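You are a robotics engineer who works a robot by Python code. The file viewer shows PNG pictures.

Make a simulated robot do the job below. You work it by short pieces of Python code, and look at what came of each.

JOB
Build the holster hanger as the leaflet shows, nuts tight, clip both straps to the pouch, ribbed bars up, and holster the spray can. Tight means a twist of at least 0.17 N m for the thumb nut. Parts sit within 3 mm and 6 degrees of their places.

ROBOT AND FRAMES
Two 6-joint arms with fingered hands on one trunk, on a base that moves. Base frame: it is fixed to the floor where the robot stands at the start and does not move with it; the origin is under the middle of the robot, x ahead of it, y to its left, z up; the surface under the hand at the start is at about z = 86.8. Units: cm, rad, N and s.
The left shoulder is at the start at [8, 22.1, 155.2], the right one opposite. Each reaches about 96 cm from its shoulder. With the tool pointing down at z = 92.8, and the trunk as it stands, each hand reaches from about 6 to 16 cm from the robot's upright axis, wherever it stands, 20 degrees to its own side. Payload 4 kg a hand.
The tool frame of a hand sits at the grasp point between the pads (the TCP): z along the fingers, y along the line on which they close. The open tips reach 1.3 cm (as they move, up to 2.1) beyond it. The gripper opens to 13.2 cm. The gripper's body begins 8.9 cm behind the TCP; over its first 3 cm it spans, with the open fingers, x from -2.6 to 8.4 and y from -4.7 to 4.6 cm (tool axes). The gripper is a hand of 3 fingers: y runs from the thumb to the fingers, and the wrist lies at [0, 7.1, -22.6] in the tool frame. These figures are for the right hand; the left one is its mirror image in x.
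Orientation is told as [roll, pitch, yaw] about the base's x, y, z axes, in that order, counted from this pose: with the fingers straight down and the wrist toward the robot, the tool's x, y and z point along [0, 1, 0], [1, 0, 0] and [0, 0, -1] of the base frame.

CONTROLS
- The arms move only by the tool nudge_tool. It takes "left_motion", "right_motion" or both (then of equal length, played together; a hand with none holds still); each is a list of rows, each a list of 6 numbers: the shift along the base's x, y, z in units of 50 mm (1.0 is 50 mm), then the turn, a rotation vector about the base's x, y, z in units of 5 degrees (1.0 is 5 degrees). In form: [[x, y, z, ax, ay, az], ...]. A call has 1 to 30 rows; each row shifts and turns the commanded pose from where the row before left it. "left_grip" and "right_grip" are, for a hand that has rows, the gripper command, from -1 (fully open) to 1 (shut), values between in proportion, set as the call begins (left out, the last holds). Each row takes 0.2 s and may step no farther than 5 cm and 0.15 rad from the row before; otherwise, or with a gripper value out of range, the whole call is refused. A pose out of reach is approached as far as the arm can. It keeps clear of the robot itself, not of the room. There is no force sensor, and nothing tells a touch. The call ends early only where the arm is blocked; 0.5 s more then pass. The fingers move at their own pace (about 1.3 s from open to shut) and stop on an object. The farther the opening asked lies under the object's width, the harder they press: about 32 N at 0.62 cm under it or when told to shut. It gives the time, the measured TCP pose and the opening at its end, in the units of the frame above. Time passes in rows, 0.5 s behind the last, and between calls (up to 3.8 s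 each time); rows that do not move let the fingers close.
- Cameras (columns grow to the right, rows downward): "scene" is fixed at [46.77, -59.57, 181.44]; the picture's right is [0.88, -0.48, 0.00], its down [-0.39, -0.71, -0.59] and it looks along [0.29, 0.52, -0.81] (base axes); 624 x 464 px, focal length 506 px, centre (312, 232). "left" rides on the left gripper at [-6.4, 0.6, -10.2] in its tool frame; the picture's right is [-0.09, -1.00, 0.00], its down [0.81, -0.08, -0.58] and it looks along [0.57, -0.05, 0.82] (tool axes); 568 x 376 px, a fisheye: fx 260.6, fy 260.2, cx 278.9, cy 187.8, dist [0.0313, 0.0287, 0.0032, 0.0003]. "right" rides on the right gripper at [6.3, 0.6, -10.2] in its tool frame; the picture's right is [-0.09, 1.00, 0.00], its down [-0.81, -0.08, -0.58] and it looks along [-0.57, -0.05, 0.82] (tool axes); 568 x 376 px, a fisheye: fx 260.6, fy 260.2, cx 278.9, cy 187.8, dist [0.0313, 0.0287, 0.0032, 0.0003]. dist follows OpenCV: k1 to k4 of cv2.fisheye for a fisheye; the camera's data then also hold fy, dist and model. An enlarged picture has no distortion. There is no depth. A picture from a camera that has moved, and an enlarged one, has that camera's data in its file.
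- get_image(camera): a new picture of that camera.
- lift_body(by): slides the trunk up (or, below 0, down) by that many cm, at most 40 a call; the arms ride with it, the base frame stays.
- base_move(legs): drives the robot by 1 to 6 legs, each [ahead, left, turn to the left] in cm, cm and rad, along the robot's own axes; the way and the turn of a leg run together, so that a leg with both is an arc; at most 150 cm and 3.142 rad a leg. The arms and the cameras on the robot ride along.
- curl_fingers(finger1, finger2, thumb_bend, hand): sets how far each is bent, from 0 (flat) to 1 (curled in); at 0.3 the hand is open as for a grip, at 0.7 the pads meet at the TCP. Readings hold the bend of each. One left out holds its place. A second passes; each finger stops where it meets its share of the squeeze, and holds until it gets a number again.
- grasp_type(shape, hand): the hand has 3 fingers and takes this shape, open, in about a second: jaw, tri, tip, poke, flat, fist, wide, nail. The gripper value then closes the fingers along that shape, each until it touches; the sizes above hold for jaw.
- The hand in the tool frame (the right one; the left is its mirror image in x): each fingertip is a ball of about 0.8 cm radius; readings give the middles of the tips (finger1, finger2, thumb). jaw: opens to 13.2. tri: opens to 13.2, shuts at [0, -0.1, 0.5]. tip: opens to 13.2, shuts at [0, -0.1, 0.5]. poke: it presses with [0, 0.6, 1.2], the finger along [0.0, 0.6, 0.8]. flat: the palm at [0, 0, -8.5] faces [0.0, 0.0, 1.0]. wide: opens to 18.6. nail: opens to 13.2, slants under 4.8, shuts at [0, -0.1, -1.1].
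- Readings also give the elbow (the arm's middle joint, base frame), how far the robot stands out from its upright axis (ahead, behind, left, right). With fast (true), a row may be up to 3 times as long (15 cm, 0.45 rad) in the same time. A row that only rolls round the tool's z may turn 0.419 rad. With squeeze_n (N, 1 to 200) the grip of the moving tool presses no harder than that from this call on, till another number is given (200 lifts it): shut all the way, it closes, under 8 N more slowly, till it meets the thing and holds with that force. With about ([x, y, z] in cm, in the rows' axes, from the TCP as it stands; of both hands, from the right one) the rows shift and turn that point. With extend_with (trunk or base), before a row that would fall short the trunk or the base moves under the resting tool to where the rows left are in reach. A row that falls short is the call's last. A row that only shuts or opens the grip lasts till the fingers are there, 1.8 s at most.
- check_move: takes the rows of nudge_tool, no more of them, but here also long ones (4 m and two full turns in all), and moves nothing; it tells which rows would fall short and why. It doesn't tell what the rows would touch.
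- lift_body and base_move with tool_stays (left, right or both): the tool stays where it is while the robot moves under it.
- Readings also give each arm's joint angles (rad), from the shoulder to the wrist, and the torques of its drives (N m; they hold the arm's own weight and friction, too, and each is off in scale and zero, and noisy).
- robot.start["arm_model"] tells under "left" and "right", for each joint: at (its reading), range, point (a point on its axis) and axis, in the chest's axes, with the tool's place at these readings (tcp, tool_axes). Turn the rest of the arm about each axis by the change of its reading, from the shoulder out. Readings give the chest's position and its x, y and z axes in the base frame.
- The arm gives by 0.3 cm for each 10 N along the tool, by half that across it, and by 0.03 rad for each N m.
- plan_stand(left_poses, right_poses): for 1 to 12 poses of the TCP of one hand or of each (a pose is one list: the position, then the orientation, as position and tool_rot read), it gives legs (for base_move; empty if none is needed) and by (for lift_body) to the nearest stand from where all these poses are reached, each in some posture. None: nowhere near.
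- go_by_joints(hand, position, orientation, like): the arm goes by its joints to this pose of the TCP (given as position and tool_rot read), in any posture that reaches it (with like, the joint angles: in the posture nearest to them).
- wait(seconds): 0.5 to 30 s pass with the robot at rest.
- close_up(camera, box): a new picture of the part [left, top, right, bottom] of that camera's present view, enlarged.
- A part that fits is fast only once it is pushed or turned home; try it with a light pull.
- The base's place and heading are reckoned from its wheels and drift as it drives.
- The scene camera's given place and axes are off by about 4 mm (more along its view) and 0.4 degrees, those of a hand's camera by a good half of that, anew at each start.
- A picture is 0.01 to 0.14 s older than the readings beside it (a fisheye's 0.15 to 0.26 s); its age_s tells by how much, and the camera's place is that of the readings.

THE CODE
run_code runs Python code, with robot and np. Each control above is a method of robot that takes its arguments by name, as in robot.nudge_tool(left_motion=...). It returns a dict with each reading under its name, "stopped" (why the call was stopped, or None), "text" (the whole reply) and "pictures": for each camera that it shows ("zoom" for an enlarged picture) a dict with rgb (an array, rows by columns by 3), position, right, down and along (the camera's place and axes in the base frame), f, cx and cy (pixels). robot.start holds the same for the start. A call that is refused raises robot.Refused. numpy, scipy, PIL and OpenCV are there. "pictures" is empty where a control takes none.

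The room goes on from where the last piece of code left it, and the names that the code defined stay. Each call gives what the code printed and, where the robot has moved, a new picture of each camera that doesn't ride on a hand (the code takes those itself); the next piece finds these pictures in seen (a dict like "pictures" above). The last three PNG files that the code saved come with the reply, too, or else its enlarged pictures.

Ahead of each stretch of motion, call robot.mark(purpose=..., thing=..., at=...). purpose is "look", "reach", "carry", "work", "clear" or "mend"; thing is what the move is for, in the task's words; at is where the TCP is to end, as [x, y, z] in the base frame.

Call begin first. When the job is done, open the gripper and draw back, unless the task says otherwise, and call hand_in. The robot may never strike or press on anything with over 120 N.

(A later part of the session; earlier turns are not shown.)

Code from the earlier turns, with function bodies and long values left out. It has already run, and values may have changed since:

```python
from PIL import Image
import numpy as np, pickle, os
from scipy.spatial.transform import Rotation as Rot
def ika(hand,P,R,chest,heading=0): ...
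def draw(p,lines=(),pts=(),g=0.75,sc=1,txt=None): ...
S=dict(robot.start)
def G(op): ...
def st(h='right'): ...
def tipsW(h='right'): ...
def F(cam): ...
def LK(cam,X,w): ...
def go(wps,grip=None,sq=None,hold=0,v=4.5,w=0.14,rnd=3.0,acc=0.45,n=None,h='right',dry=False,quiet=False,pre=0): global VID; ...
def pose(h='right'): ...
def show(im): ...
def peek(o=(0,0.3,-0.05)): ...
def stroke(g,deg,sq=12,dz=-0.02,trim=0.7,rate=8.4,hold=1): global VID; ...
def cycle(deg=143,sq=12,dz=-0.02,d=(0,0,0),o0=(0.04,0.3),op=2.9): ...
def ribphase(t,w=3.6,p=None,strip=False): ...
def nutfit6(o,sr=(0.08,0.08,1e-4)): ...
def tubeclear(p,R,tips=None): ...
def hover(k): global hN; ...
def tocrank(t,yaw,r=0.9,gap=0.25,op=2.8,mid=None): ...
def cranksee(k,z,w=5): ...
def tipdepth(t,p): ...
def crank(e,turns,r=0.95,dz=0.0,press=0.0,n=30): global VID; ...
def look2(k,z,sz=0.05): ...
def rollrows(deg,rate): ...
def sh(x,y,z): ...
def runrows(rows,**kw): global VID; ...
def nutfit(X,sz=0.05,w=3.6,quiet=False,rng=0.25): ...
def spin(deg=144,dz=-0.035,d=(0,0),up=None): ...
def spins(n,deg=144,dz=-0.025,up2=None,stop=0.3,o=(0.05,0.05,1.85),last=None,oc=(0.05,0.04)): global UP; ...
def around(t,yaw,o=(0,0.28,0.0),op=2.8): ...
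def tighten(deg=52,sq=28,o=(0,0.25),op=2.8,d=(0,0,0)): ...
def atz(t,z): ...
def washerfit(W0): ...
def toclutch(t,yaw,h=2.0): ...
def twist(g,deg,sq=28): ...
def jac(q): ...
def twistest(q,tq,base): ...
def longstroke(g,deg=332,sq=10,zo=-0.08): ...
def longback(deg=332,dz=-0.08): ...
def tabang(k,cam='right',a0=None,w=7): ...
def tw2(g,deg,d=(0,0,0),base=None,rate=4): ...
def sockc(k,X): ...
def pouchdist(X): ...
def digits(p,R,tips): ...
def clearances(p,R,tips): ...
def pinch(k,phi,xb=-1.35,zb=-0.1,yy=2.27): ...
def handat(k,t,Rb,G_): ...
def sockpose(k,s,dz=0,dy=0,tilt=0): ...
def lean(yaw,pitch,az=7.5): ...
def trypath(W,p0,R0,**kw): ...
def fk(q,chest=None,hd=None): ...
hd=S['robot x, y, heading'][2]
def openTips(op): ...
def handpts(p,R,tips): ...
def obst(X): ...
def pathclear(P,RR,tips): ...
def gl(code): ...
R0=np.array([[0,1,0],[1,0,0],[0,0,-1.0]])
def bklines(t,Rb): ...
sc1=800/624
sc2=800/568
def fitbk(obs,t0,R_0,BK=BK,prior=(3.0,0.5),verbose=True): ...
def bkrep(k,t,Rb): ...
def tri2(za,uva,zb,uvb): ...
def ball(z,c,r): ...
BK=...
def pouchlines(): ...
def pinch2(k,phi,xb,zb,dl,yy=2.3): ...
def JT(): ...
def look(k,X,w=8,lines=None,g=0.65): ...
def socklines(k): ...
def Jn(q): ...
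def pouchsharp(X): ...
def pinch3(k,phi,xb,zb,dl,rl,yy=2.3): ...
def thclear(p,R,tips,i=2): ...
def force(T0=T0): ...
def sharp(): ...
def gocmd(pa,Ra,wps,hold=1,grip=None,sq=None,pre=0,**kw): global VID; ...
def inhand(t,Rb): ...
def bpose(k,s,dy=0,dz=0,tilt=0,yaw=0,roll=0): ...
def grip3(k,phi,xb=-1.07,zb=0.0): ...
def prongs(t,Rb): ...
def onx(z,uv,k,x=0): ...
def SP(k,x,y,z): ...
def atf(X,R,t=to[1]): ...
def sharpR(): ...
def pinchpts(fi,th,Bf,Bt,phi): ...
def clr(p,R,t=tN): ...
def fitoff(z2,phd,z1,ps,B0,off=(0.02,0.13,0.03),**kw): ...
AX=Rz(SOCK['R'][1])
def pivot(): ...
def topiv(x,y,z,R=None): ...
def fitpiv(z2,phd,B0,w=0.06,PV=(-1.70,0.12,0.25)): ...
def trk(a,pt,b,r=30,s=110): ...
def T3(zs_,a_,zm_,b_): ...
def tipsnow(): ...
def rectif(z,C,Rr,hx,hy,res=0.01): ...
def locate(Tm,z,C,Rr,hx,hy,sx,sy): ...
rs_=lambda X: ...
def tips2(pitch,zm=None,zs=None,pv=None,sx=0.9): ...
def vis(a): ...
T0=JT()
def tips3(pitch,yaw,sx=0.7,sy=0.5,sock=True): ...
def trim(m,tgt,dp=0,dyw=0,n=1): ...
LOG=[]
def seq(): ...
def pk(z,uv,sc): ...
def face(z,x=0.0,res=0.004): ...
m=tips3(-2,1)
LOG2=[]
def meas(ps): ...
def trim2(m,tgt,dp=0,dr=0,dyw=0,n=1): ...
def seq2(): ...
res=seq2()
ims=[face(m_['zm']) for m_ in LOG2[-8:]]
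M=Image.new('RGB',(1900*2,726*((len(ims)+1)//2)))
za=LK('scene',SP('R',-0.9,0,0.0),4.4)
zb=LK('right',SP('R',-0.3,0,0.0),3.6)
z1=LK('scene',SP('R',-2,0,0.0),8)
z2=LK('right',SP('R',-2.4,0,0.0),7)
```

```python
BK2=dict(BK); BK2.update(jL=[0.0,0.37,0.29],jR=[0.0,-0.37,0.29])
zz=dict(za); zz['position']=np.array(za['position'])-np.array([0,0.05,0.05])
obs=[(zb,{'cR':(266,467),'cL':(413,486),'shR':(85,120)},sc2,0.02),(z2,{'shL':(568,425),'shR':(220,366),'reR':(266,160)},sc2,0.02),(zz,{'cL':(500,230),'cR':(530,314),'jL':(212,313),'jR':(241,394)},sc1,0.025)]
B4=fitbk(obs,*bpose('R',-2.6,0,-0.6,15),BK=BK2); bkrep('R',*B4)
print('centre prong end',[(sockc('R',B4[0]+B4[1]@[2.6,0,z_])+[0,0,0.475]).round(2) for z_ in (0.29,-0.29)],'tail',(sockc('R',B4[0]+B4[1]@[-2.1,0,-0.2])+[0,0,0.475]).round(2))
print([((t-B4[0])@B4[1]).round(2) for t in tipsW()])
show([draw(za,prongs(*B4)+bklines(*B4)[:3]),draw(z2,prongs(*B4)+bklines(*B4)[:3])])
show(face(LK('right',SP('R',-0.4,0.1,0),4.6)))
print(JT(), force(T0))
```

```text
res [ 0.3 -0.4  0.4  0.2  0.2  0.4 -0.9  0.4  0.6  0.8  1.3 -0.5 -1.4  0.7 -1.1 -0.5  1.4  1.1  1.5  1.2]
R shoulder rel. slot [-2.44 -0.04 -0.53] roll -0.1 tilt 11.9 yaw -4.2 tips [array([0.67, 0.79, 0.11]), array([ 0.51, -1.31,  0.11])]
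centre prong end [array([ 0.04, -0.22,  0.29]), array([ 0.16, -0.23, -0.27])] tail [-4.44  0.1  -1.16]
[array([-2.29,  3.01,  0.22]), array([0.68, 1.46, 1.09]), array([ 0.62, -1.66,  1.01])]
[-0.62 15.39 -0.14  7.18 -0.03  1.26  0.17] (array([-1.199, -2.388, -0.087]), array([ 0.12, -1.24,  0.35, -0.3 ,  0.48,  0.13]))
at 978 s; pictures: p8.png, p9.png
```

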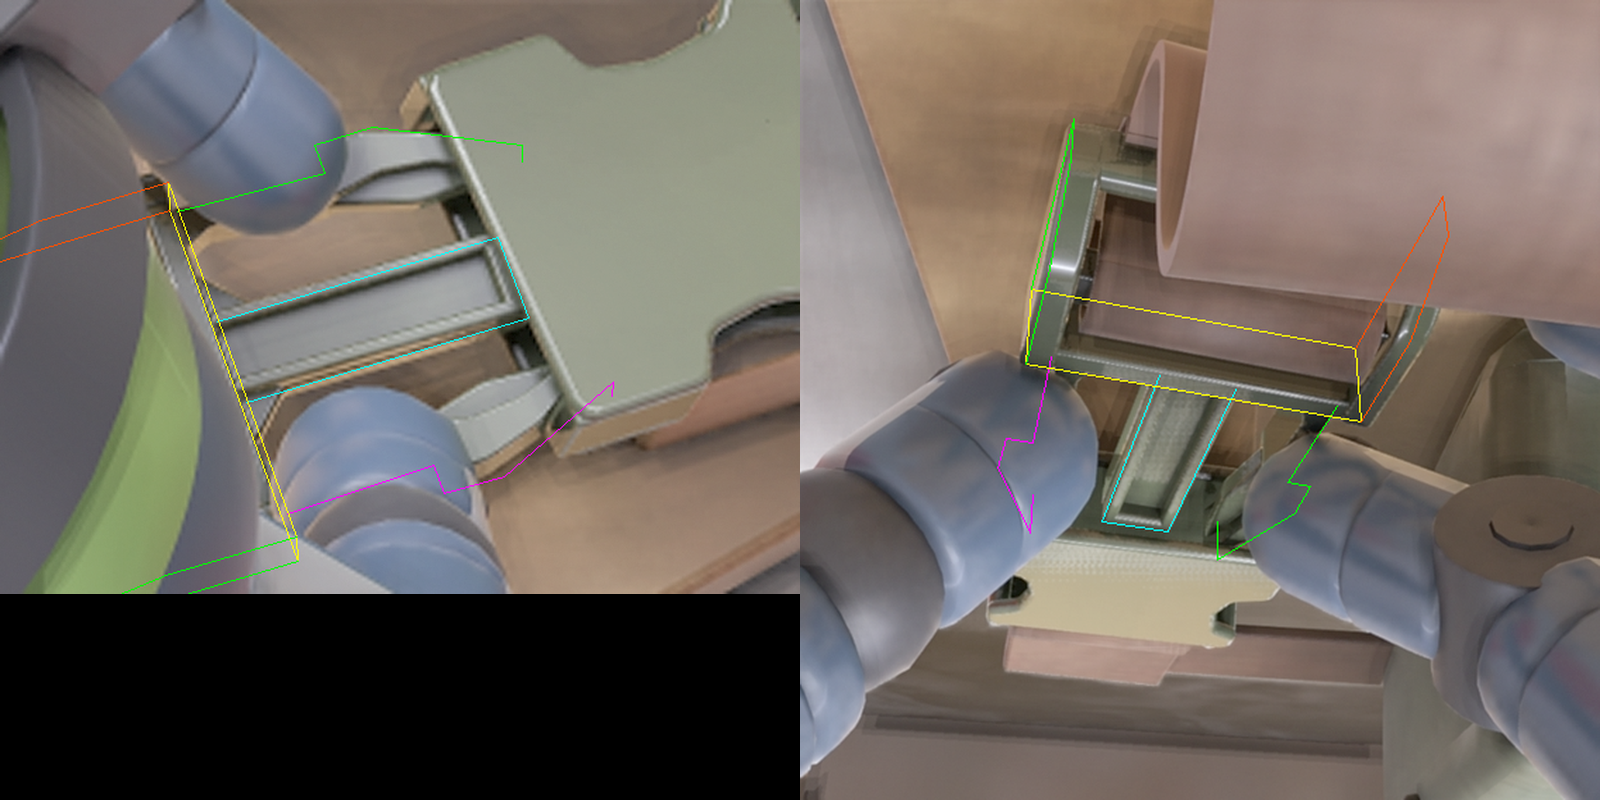

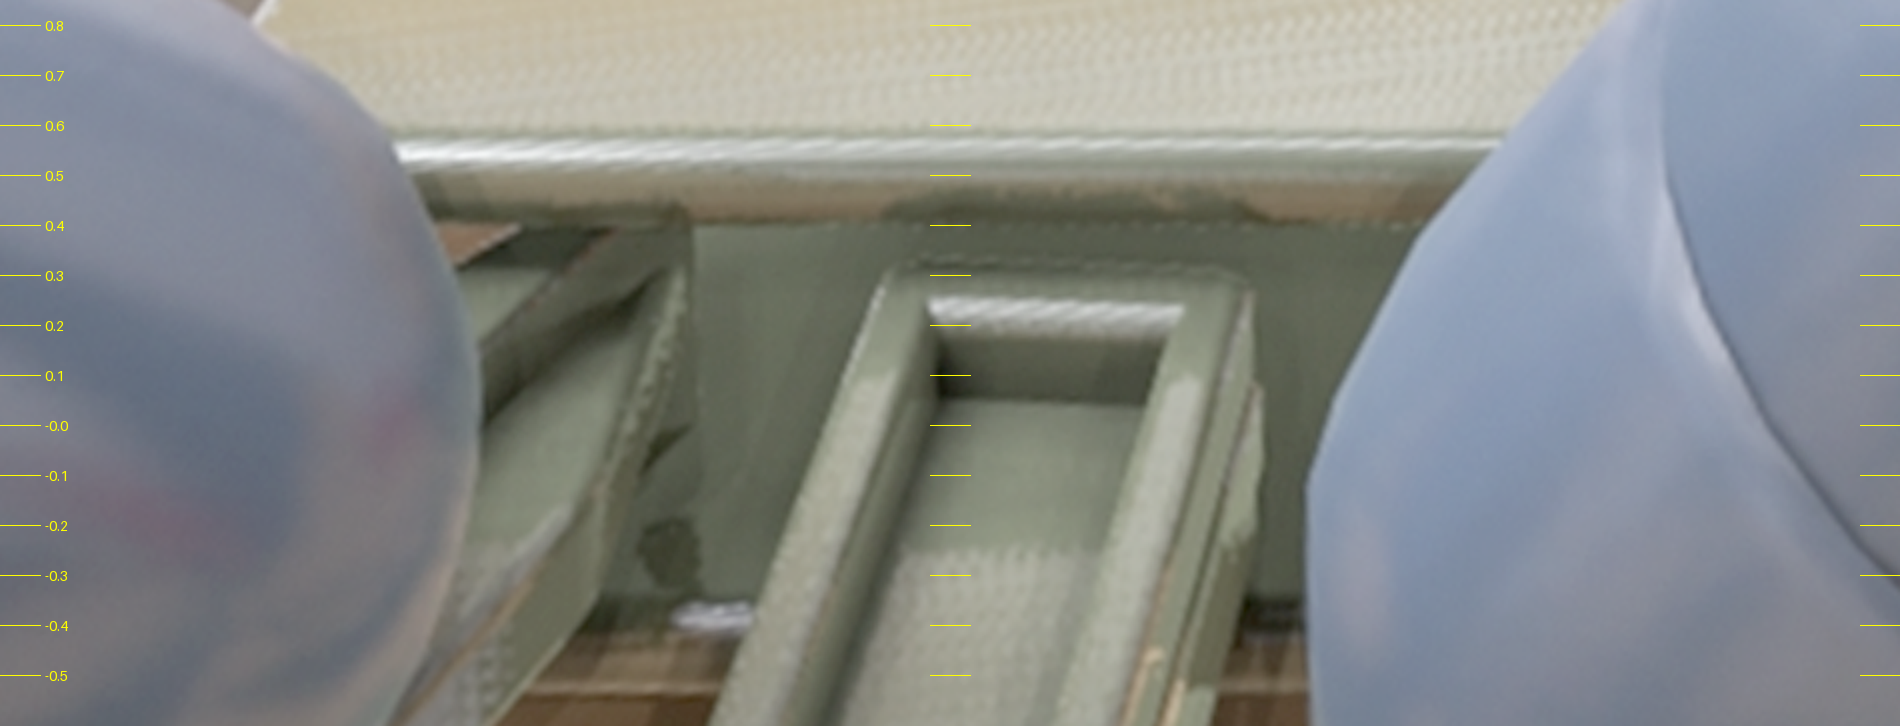

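```python
p,R=pose(); tN_=np.array([[1.21,3.59,0.47],[-1.17,1.55,0.55],[-0.05,-1.82,0.4]])
for d in ([0,0,0],[0.25,0.1,0.4],[0.6,0.1,0.42],[0.9,0.1,0.42],[1.0,0.1,1.0],[0.8,0.1,1.6]):
    q=p+AX@d; print(d,np.array(clr(q,R,tN_)),np.array(clr(q,R,np.array(S['right_fingertips'])))[1],[(sockc('R',q+R@t)+[0,0,0.475]).round(2) for t in tN_])
```

```text
[0, 0, 0] [2.41 0.71 4.08] 0.9 [array([-4.5 ,  3.12, -0.79]), array([-2.04,  1.84,  0.67]), array([-2.11, -1.71,  0.53])]
[0.25, 0.1, 0.4] [2.15 0.46 3.94] 0.66 [array([-4.25,  3.22, -0.39]), array([-1.79,  1.94,  1.07]), array([-1.86, -1.61,  0.93])]
[0.6, 0.1, 0.42] [1.8  0.2  3.91] 0.39 [array([-3.9 ,  3.22, -0.37]), array([-1.44,  1.94,  1.09]), array([-1.51, -1.61,  0.95])]
[0.9, 0.1, 0.42] [ 1.51 -0.01  3.9 ] 0.18 [array([-3.6 ,  3.22, -0.37]), array([-1.14,  1.94,  1.09]), array([-1.21, -1.61,  0.95])]
[1.0, 0.1, 1.0] [ 1.41 -0.09  3.9 ] 0.1 [array([-3.5 ,  3.22,  0.21]), array([-1.04,  1.94,  1.67]), array([-1.11, -1.61,  1.53])]
[0.8, 0.1, 1.6] [1.6  0.06 3.9 ] 0.3 [array([-3.7 ,  3.22,  0.81]), array([-1.24,  1.94,  2.27]), array([-1.31, -1.61,  2.13])]
at 978 s; pictures: none, as the robot has not moved
```

```python
robot.mark(purpose='work',thing='strap buckle',at=list(map(float,(p+AX@[0.75,0.05,0.42]).round(1))))
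go([(p+AX@[0.2,0.05,0.38],R),(p+AX@[0.75,0.05,0.42],R)],n=4,rnd=0.15,hold=1); st(); print(JT())
za=LK('scene',SP('R',-0.9,0,0.0),5.5); zb=LK('right',SP('R',-1.6,0,0.0),7); show([draw(za),draw(zb)])
print([ (sockc('R',t)+[0,0,0.475]).round(2) for t in tipsW()], clr(*pose(),np.array(S['right_fingertips'])))
```

```text
rows 5 margin 0.86 can 31.3 every row is in reach
t=979.2 at [ 79.244 -44.414  90.579] err [ 0.023 -0.114 -0.008] rot err [-0.16 -0.2   0.01] yaw 93.0 open 3.91 chest z 153.31
t=979.2 [ 79.244 -44.414  90.579] rpy [-33.86   6.25  93.11] open 3.91 tips [[1.21, 3.59, 0.47], [-1.25, 0.34, 0.2], [0.01, -1.67, 0.37]] bend [0.53, 0.73, 0.64] chest [14.59, 10.9, 153.31]
[-1.53 13.18 -0.25  6.06 -0.06  0.77  0.04]
[array([-3.7 ,  3.06, -0.4 ]), array([-1.06,  0.62,  1.55]), array([-1.42, -1.65,  0.92])] [np.float64(1.63), np.float64(0.82), np.float64(3.93)]
at 979 s; pictures: scene, p10.png
```

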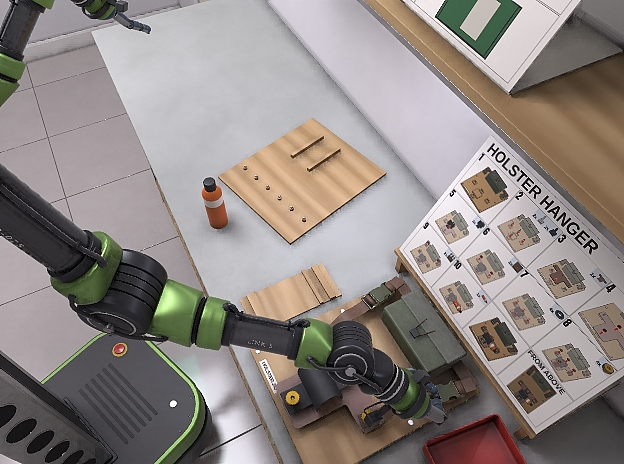

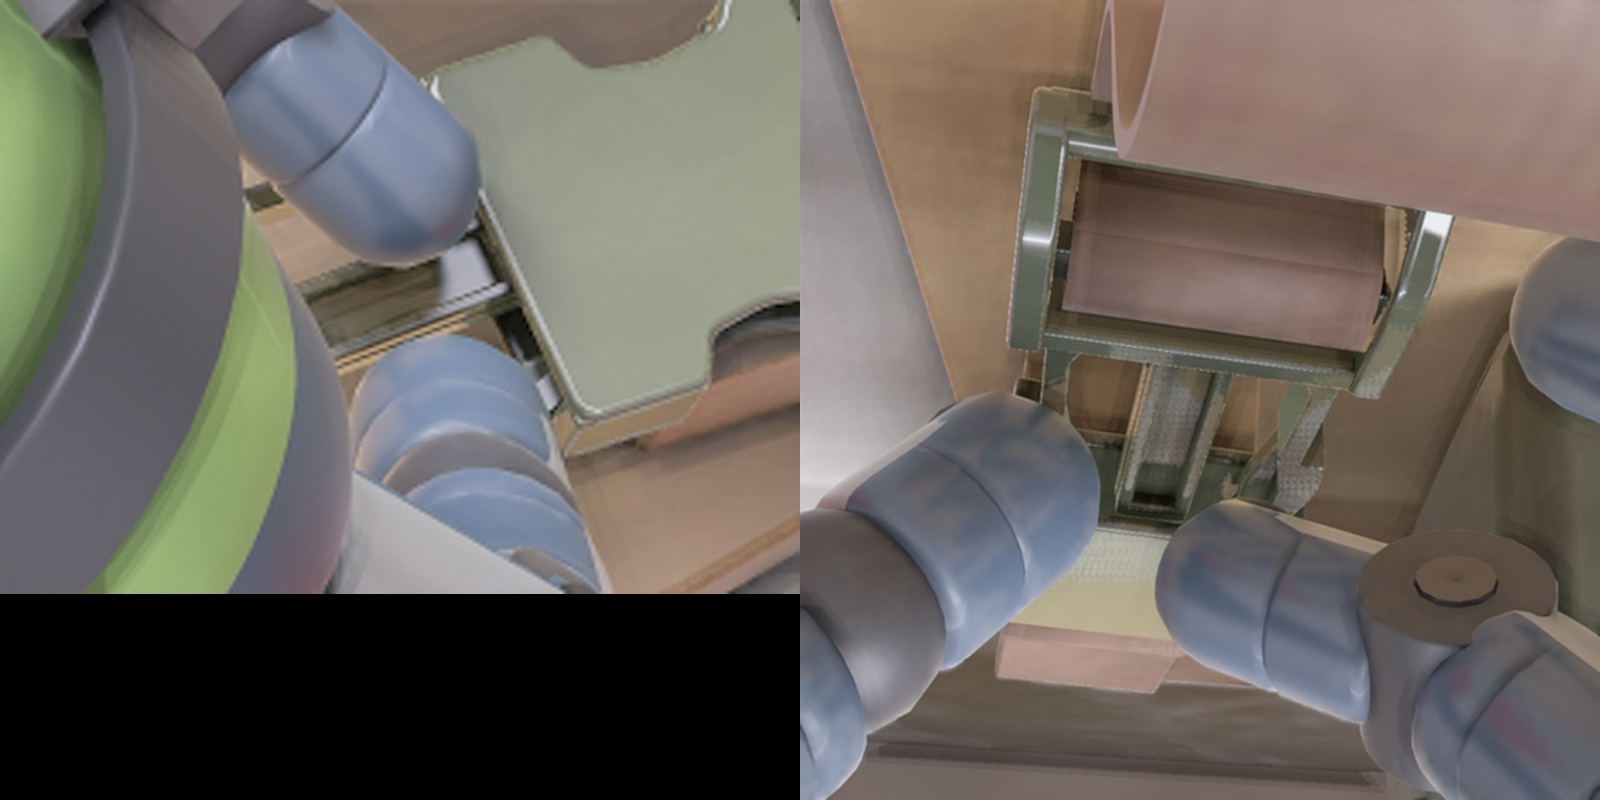

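```python
za=LK('scene',SP('R',-0.9,0,0.0),5.5); zb=LK('right',SP('R',-1.6,0,0.0),7); show([draw(za),draw(zb)])
zc=LK('right',SP('R',-0.6,0,0.0),3.6); show([draw(zc,g=0.5),draw(LK('right',SP('R',-5,0,0.5),14))])
BK2.update(kL=[-1.2,1.61,0.42],kR=[-1.2,-1.61,0.42],rbR=[-2.12,-1.62,-0.47])
obs=[(zb,{'shL':(577,398),'shR':(208,348),'reR':(232,122),'baL':(525,466)},sc2,0.02)]
B5=fitbk(obs,*B4,BK=BK2); bkrep('R',*B5); print([((t-B5[0])@B5[1]).round(2) for t in tipsW()])
show([draw(za,prongs(*B5)+bklines(*B5)[:3]),draw(zb,prongs(*B5)+bklines(*B5)[:3])])
```

```text
res [-0.8 -0.  -0.7  0.2  0.6 -0.   0.9 -0.1]
R shoulder rel. slot [-2.29 -0.19 -0.45] roll -0.6 tilt 9.8 yaw 0.4 tips [array([0.75, 0.88, 0.07]), array([ 0.76, -1.22,  0.09])]
[array([-1.35,  3.26,  0.32]), array([1.56, 0.79, 1.76]), array([ 1.09, -1.47,  1.19])]
at 979 s; pictures: p11.png, p0.png, p1.png
```

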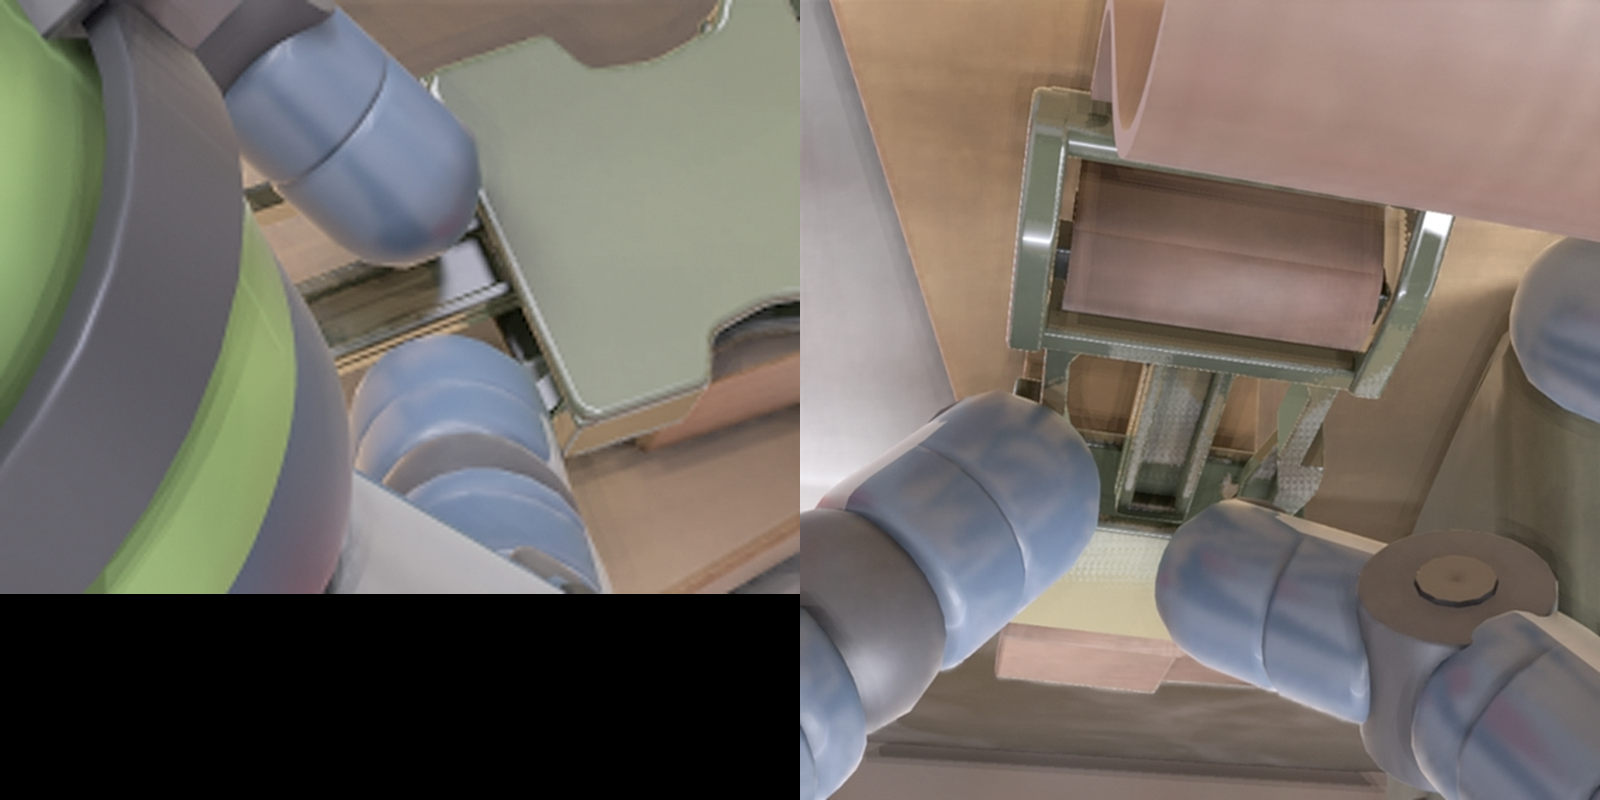

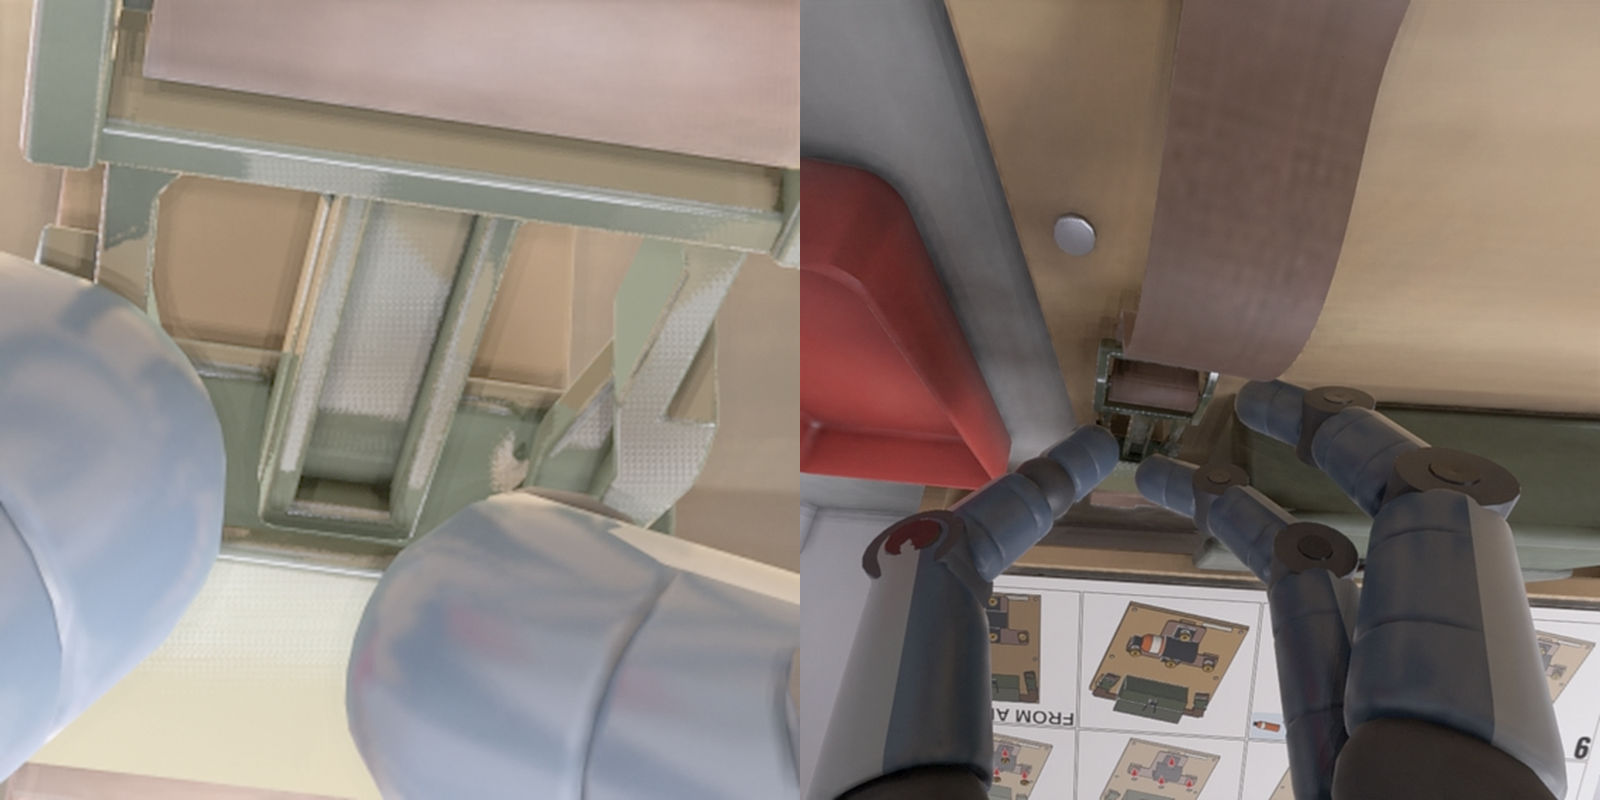

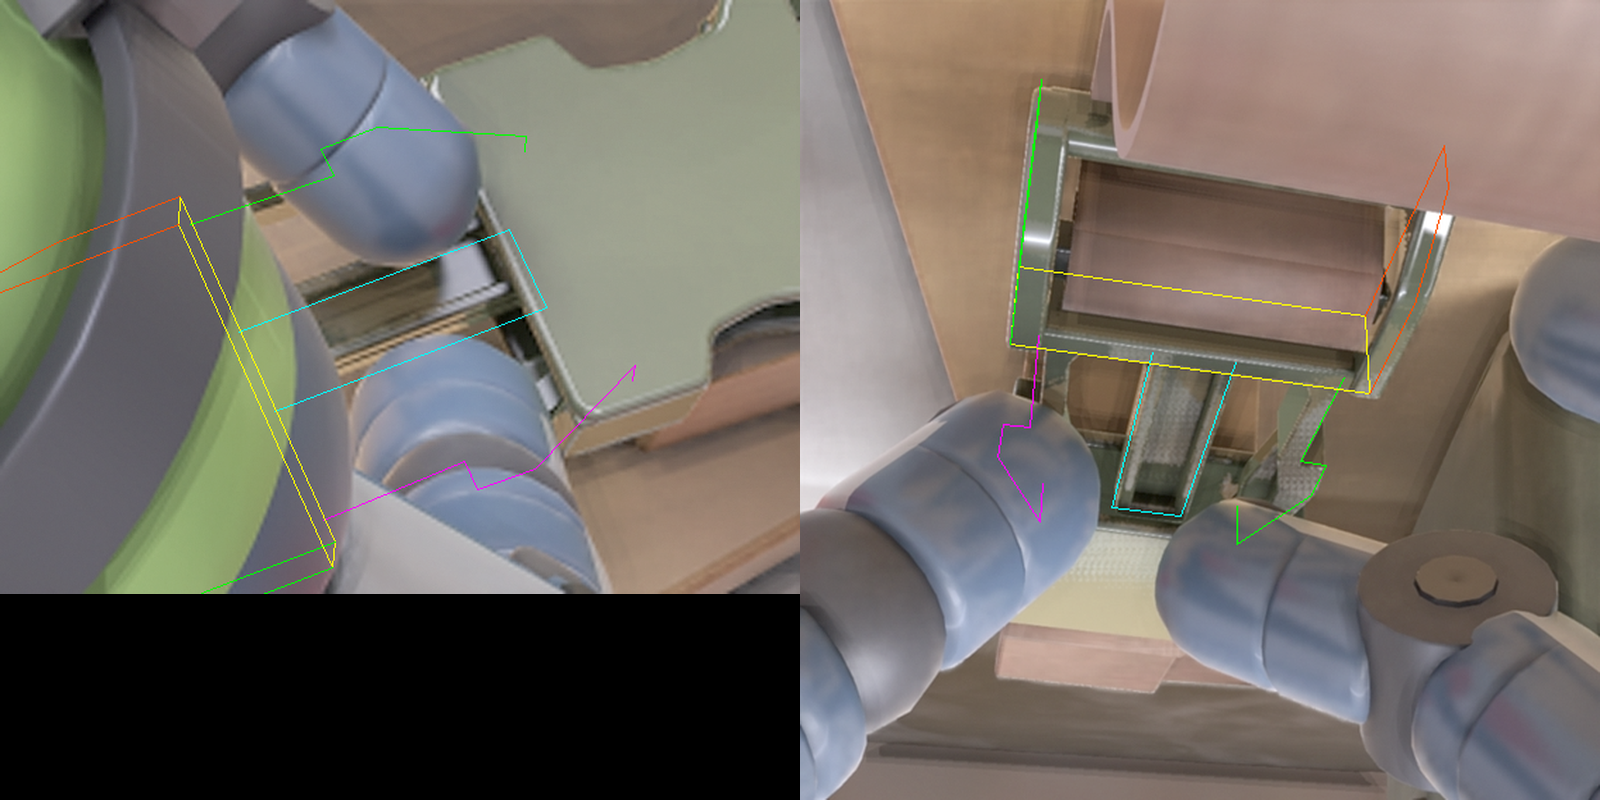

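```python
fiV,thV=[-1.22,2.0,0.49],[-0.02,-2.17,0.46]
def vpose(x,y,z,lean=3):
    g=pinchpts(fiV,thV,[x,y+2.12,z],[x,y-2.22,z],lean)
    return SP('R',*g[0]),AX@g[1]
p,R=pose(); tC=np.array(S['right_fingertips']); tO=np.array([[1.14,3.59,0.55],[-1.22,3.59,0.55],[0,-3.7,0.42]]); tV=np.array([tO[0],fiV,thV])
w1=[(p+AX@[-0.35,0,0.5],R),vpose(-3.3,-0.19,1.7,12)]
P,RR,mg=go(w1,v=1.0,w=0.11,rnd=0.5,dry=True)
for p_,R_ in zip(P,RR.as_matrix()): print(np.array(clr(p_,R_,tC)),[(sockc('R',p_+R_@t)+[0,0,0.475]).round(2) for t in tC])
print()
for a_,t_ in (((-3.3,-0.19,1.7,12),tO),((-4.4,-0.19,0.6,6),tO),((-5.3,-0.19,-0.95,2),tO),((-5.3,-0.19,-0.95,2),tV),((-2.5,-0.1,-0.17,2),tV)):
    p_,R_=vpose(*a_); print(a_,ika('right',p_,R_,np.array(S['chest position']),hd)[0][1].round(2),np.array(clr(p_,R_,t_)),[(sockc('R',p_+R_@t)+[0,0,0.475]).round(2) for t in t_],Rot.from_matrix(R_@R0.T).as_euler('xyz',degrees=True).round(1))
print(G(5.6))
```

```text
rows 6 margin 0.87 can 31.2 every row is in reach
[1.63 0.82 3.93] [array([-3.7 ,  3.06, -0.4 ]), array([-1.06,  0.62,  1.55]), array([-1.42, -1.65,  0.92])]
[1.83 1.   3.95] [array([-3.9 ,  3.06, -0.11]), array([-1.26,  0.62,  1.83]), array([-1.62, -1.65,  1.21])]
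[2.28 1.24 4.04] [array([-4.35,  3.02,  0.23]), array([-1.62,  0.58,  2.05]), array([-2.02, -1.69,  1.46])]
[2.82 1.46 4.2 ] [array([-4.88,  2.95,  0.51]), array([-1.99,  0.51,  2.06]), array([-2.46, -1.77,  1.55])]
[3.36 1.71 4.41] [array([-5.42,  2.87,  0.8 ]), array([-2.39,  0.43,  2.07]), array([-2.93, -1.84,  1.65])]
[3.78 1.91 4.6 ] [array([-5.83,  2.81,  1.04]), array([-2.73,  0.37,  2.07]), array([-3.31, -1.91,  1.72])]
[3.97 2.01 4.7 ] [array([-6.02,  2.79,  1.15]), array([-2.88,  0.34,  2.07]), array([-3.48, -1.94,  1.76])]

(-3.3, -0.19, 1.7, 12) 0.93 [3.88 1.58 6.37] [array([-5.94,  2.81,  1.08]), array([-3.72,  3.46,  1.56]), array([-2.91, -3.89,  1.81])] [-11.7   2.9  93.3]
(-4.4, -0.19, 0.6, 6) 0.94 [5.01 2.68 6.7 ] [array([-7.09,  2.81,  0.26]), array([-4.83,  3.46,  0.5 ]), array([-4.  , -3.89,  0.67])] [-5.9  1.3 93.6]
(-5.3, -0.19, -0.95, 2) 0.84 [5.92 3.57 7.07] [array([-8.  ,  2.81, -1.1 ]), array([-5.74,  3.46, -1.01]), array([-4.9 , -3.89, -0.91])] [-2.   0.2 93.6]
(-5.3, -0.19, -0.95, 2) 0.84 [5.92 3.44 6.02] [array([-8.  ,  2.81, -1.1 ]), array([-5.3 ,  1.93, -0.95]), array([-5.3 , -2.41, -0.95])] [-2.   0.2 93.6]
(-2.5, -0.1, -0.17, 2) 0.69 [3.14 0.71 4.75] [array([-5.2 ,  2.9 , -0.32]), array([-2.5 ,  2.02, -0.17]), array([-2.5 , -2.32, -0.17])] [-2.   0.2 93.6]
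0.1515151515151515
at 979 s; pictures: scene
```

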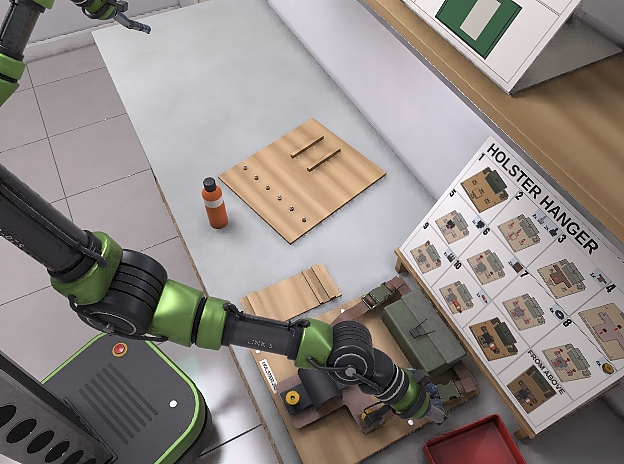

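```python
robot.mark(purpose='reach',thing='strap buckle',at=list(map(float,vpose(-5.3,-0.19,-0.9,2)[0].round(1))))
go(w1,v=1.1,w=0.12,rnd=0.5,hold=1)
za=LK('scene',SP('R',-0.9,0,0.0),5.5); zb=LK('right',SP('R',-2.2,0,-0.3),7); show([draw(za),draw(zb)]); show([draw(za,prongs(*B5)+bklines(*B5)[:3]),draw(zb,prongs(*B5)+bklines(*B5)[:3])]); st()
```

```text
rows 7 margin 0.87 can 31.2 every row is in reach
t=981.0 at [ 77.396 -44.139  91.579] err [0.108 0.116 0.019] rot err [ 0.05 -0.14  0.19] yaw 93.5 open 3.61 chest z 153.41
t=981.0 [ 77.396 -44.139  91.579] rpy [-11.75   2.92  93.51] open 3.61 tips [[1.21, 3.59, 0.47], [-1.25, 0.34, 0.2], [-0.02, -1.41, 0.25]] bend [0.53, 0.73, 0.66] chest [14.68, 10.86, 153.41]
at 981 s; pictures: scene, p2.png, p3.png
```

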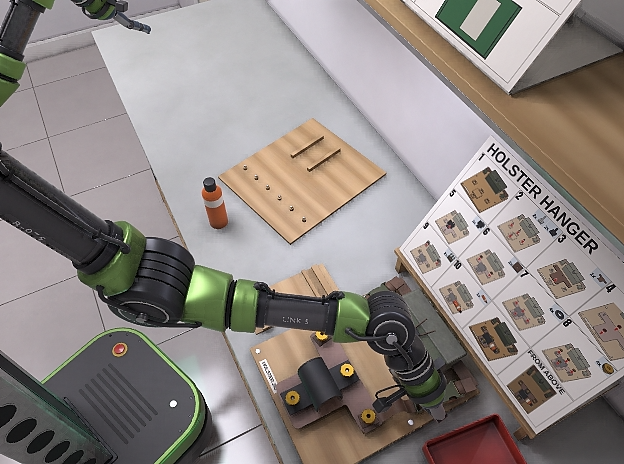

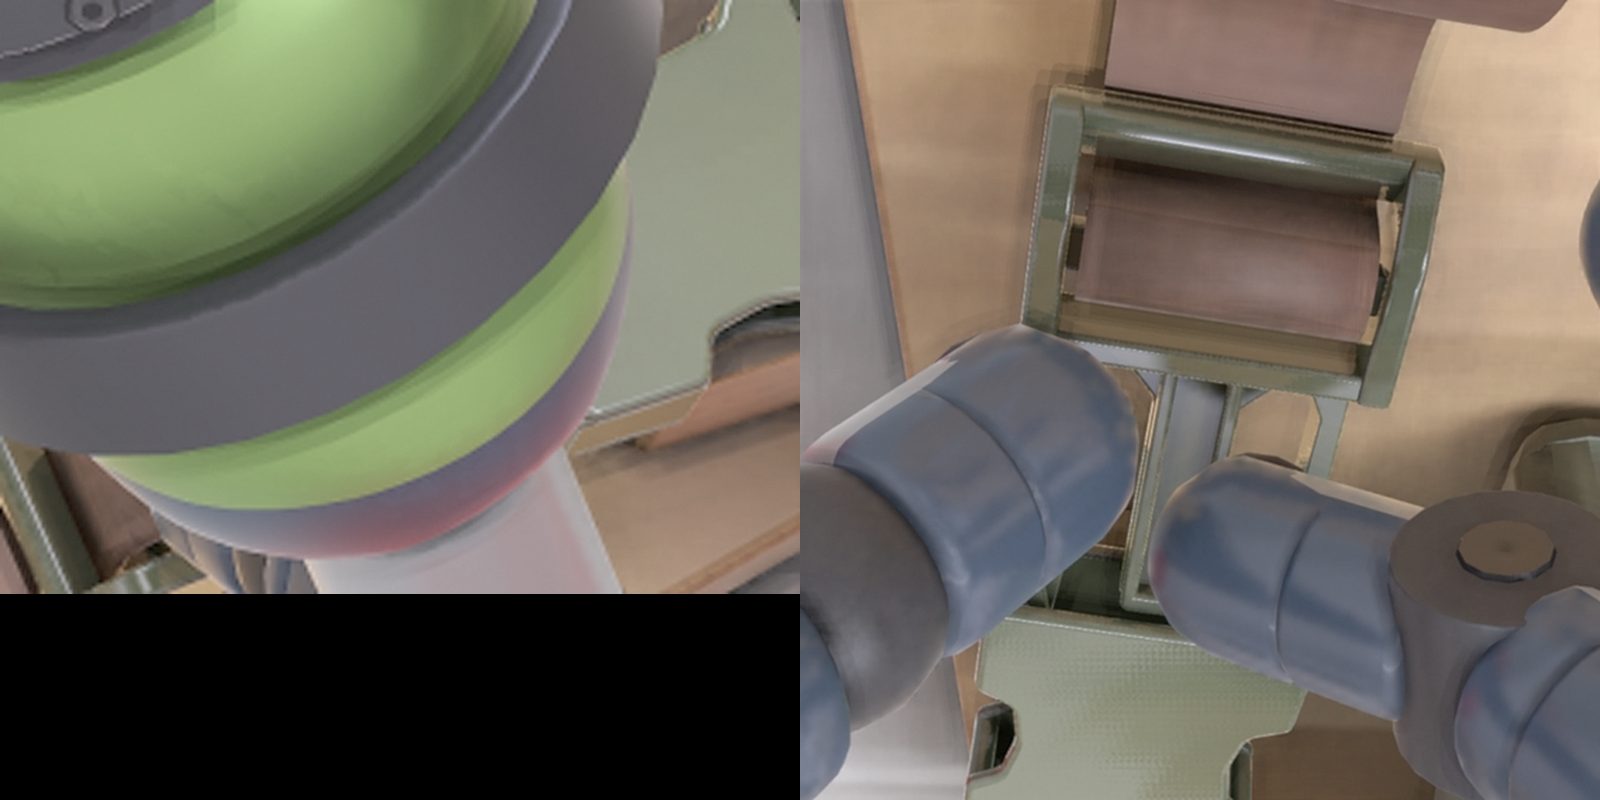

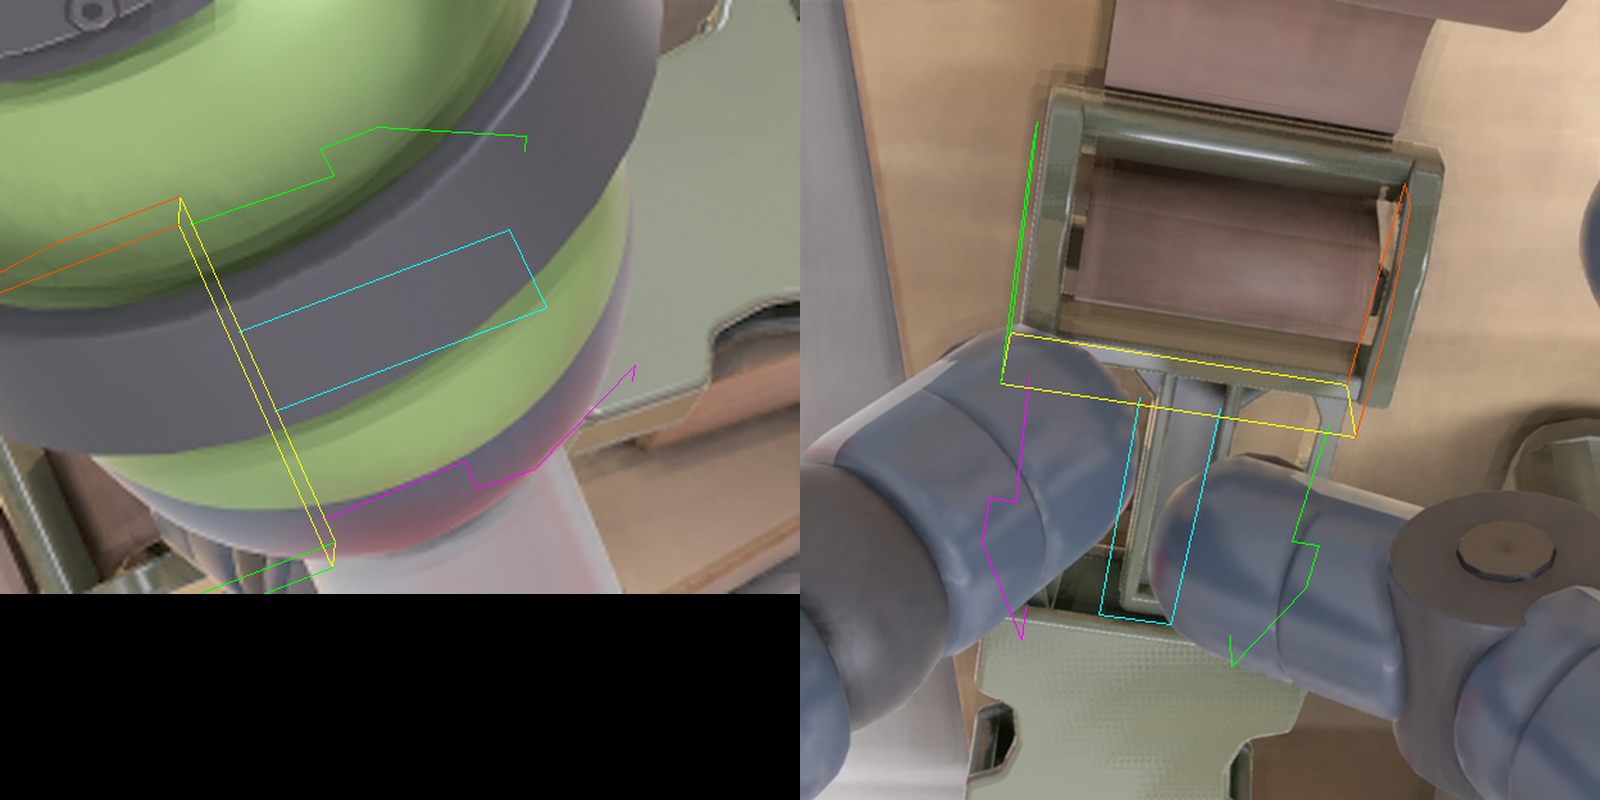

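```python
za=LK('scene',SP('R',-4.2,-0.5,-0.8),5.5); zb=LK('right',SP('R',-2.2,0,-0.3),7); zc=LK('right',SP('R',-0.2,0,0.0),4.2)
show([draw(za),draw(zb)]); show([draw(zc,socklines('R'),g=0.5),draw(LK('right',SP('R',-5,0,0.5),14))])
obs=[(zb,{'shL':(588,408),'shR':(221,326),'reL':(644,172),'reR':(250,105),'cR':(321,609)},sc2,0.02)]
B6=fitbk(obs,*B5,BK=BK2); bkrep('R',*B6)
show([draw(za,prongs(*B6)+bklines(*B6)[:3]),draw(zb,prongs(*B6)+bklines(*B6)[:3])])
```

```text
res [-1.8  2.8 -0.5  7.4 -2.2 -2.5  3.8 -5.7  0.8 -1.8]
R shoulder rel. slot [-2.54 -0.01 -0.61] roll 7.1 tilt 17.7 yaw 1.4 tips [array([0.35, 1.1 , 0.45]), array([ 0.48, -0.98,  0.21])]
at 981 s; pictures: p4.png, p5.png, p6.png
```

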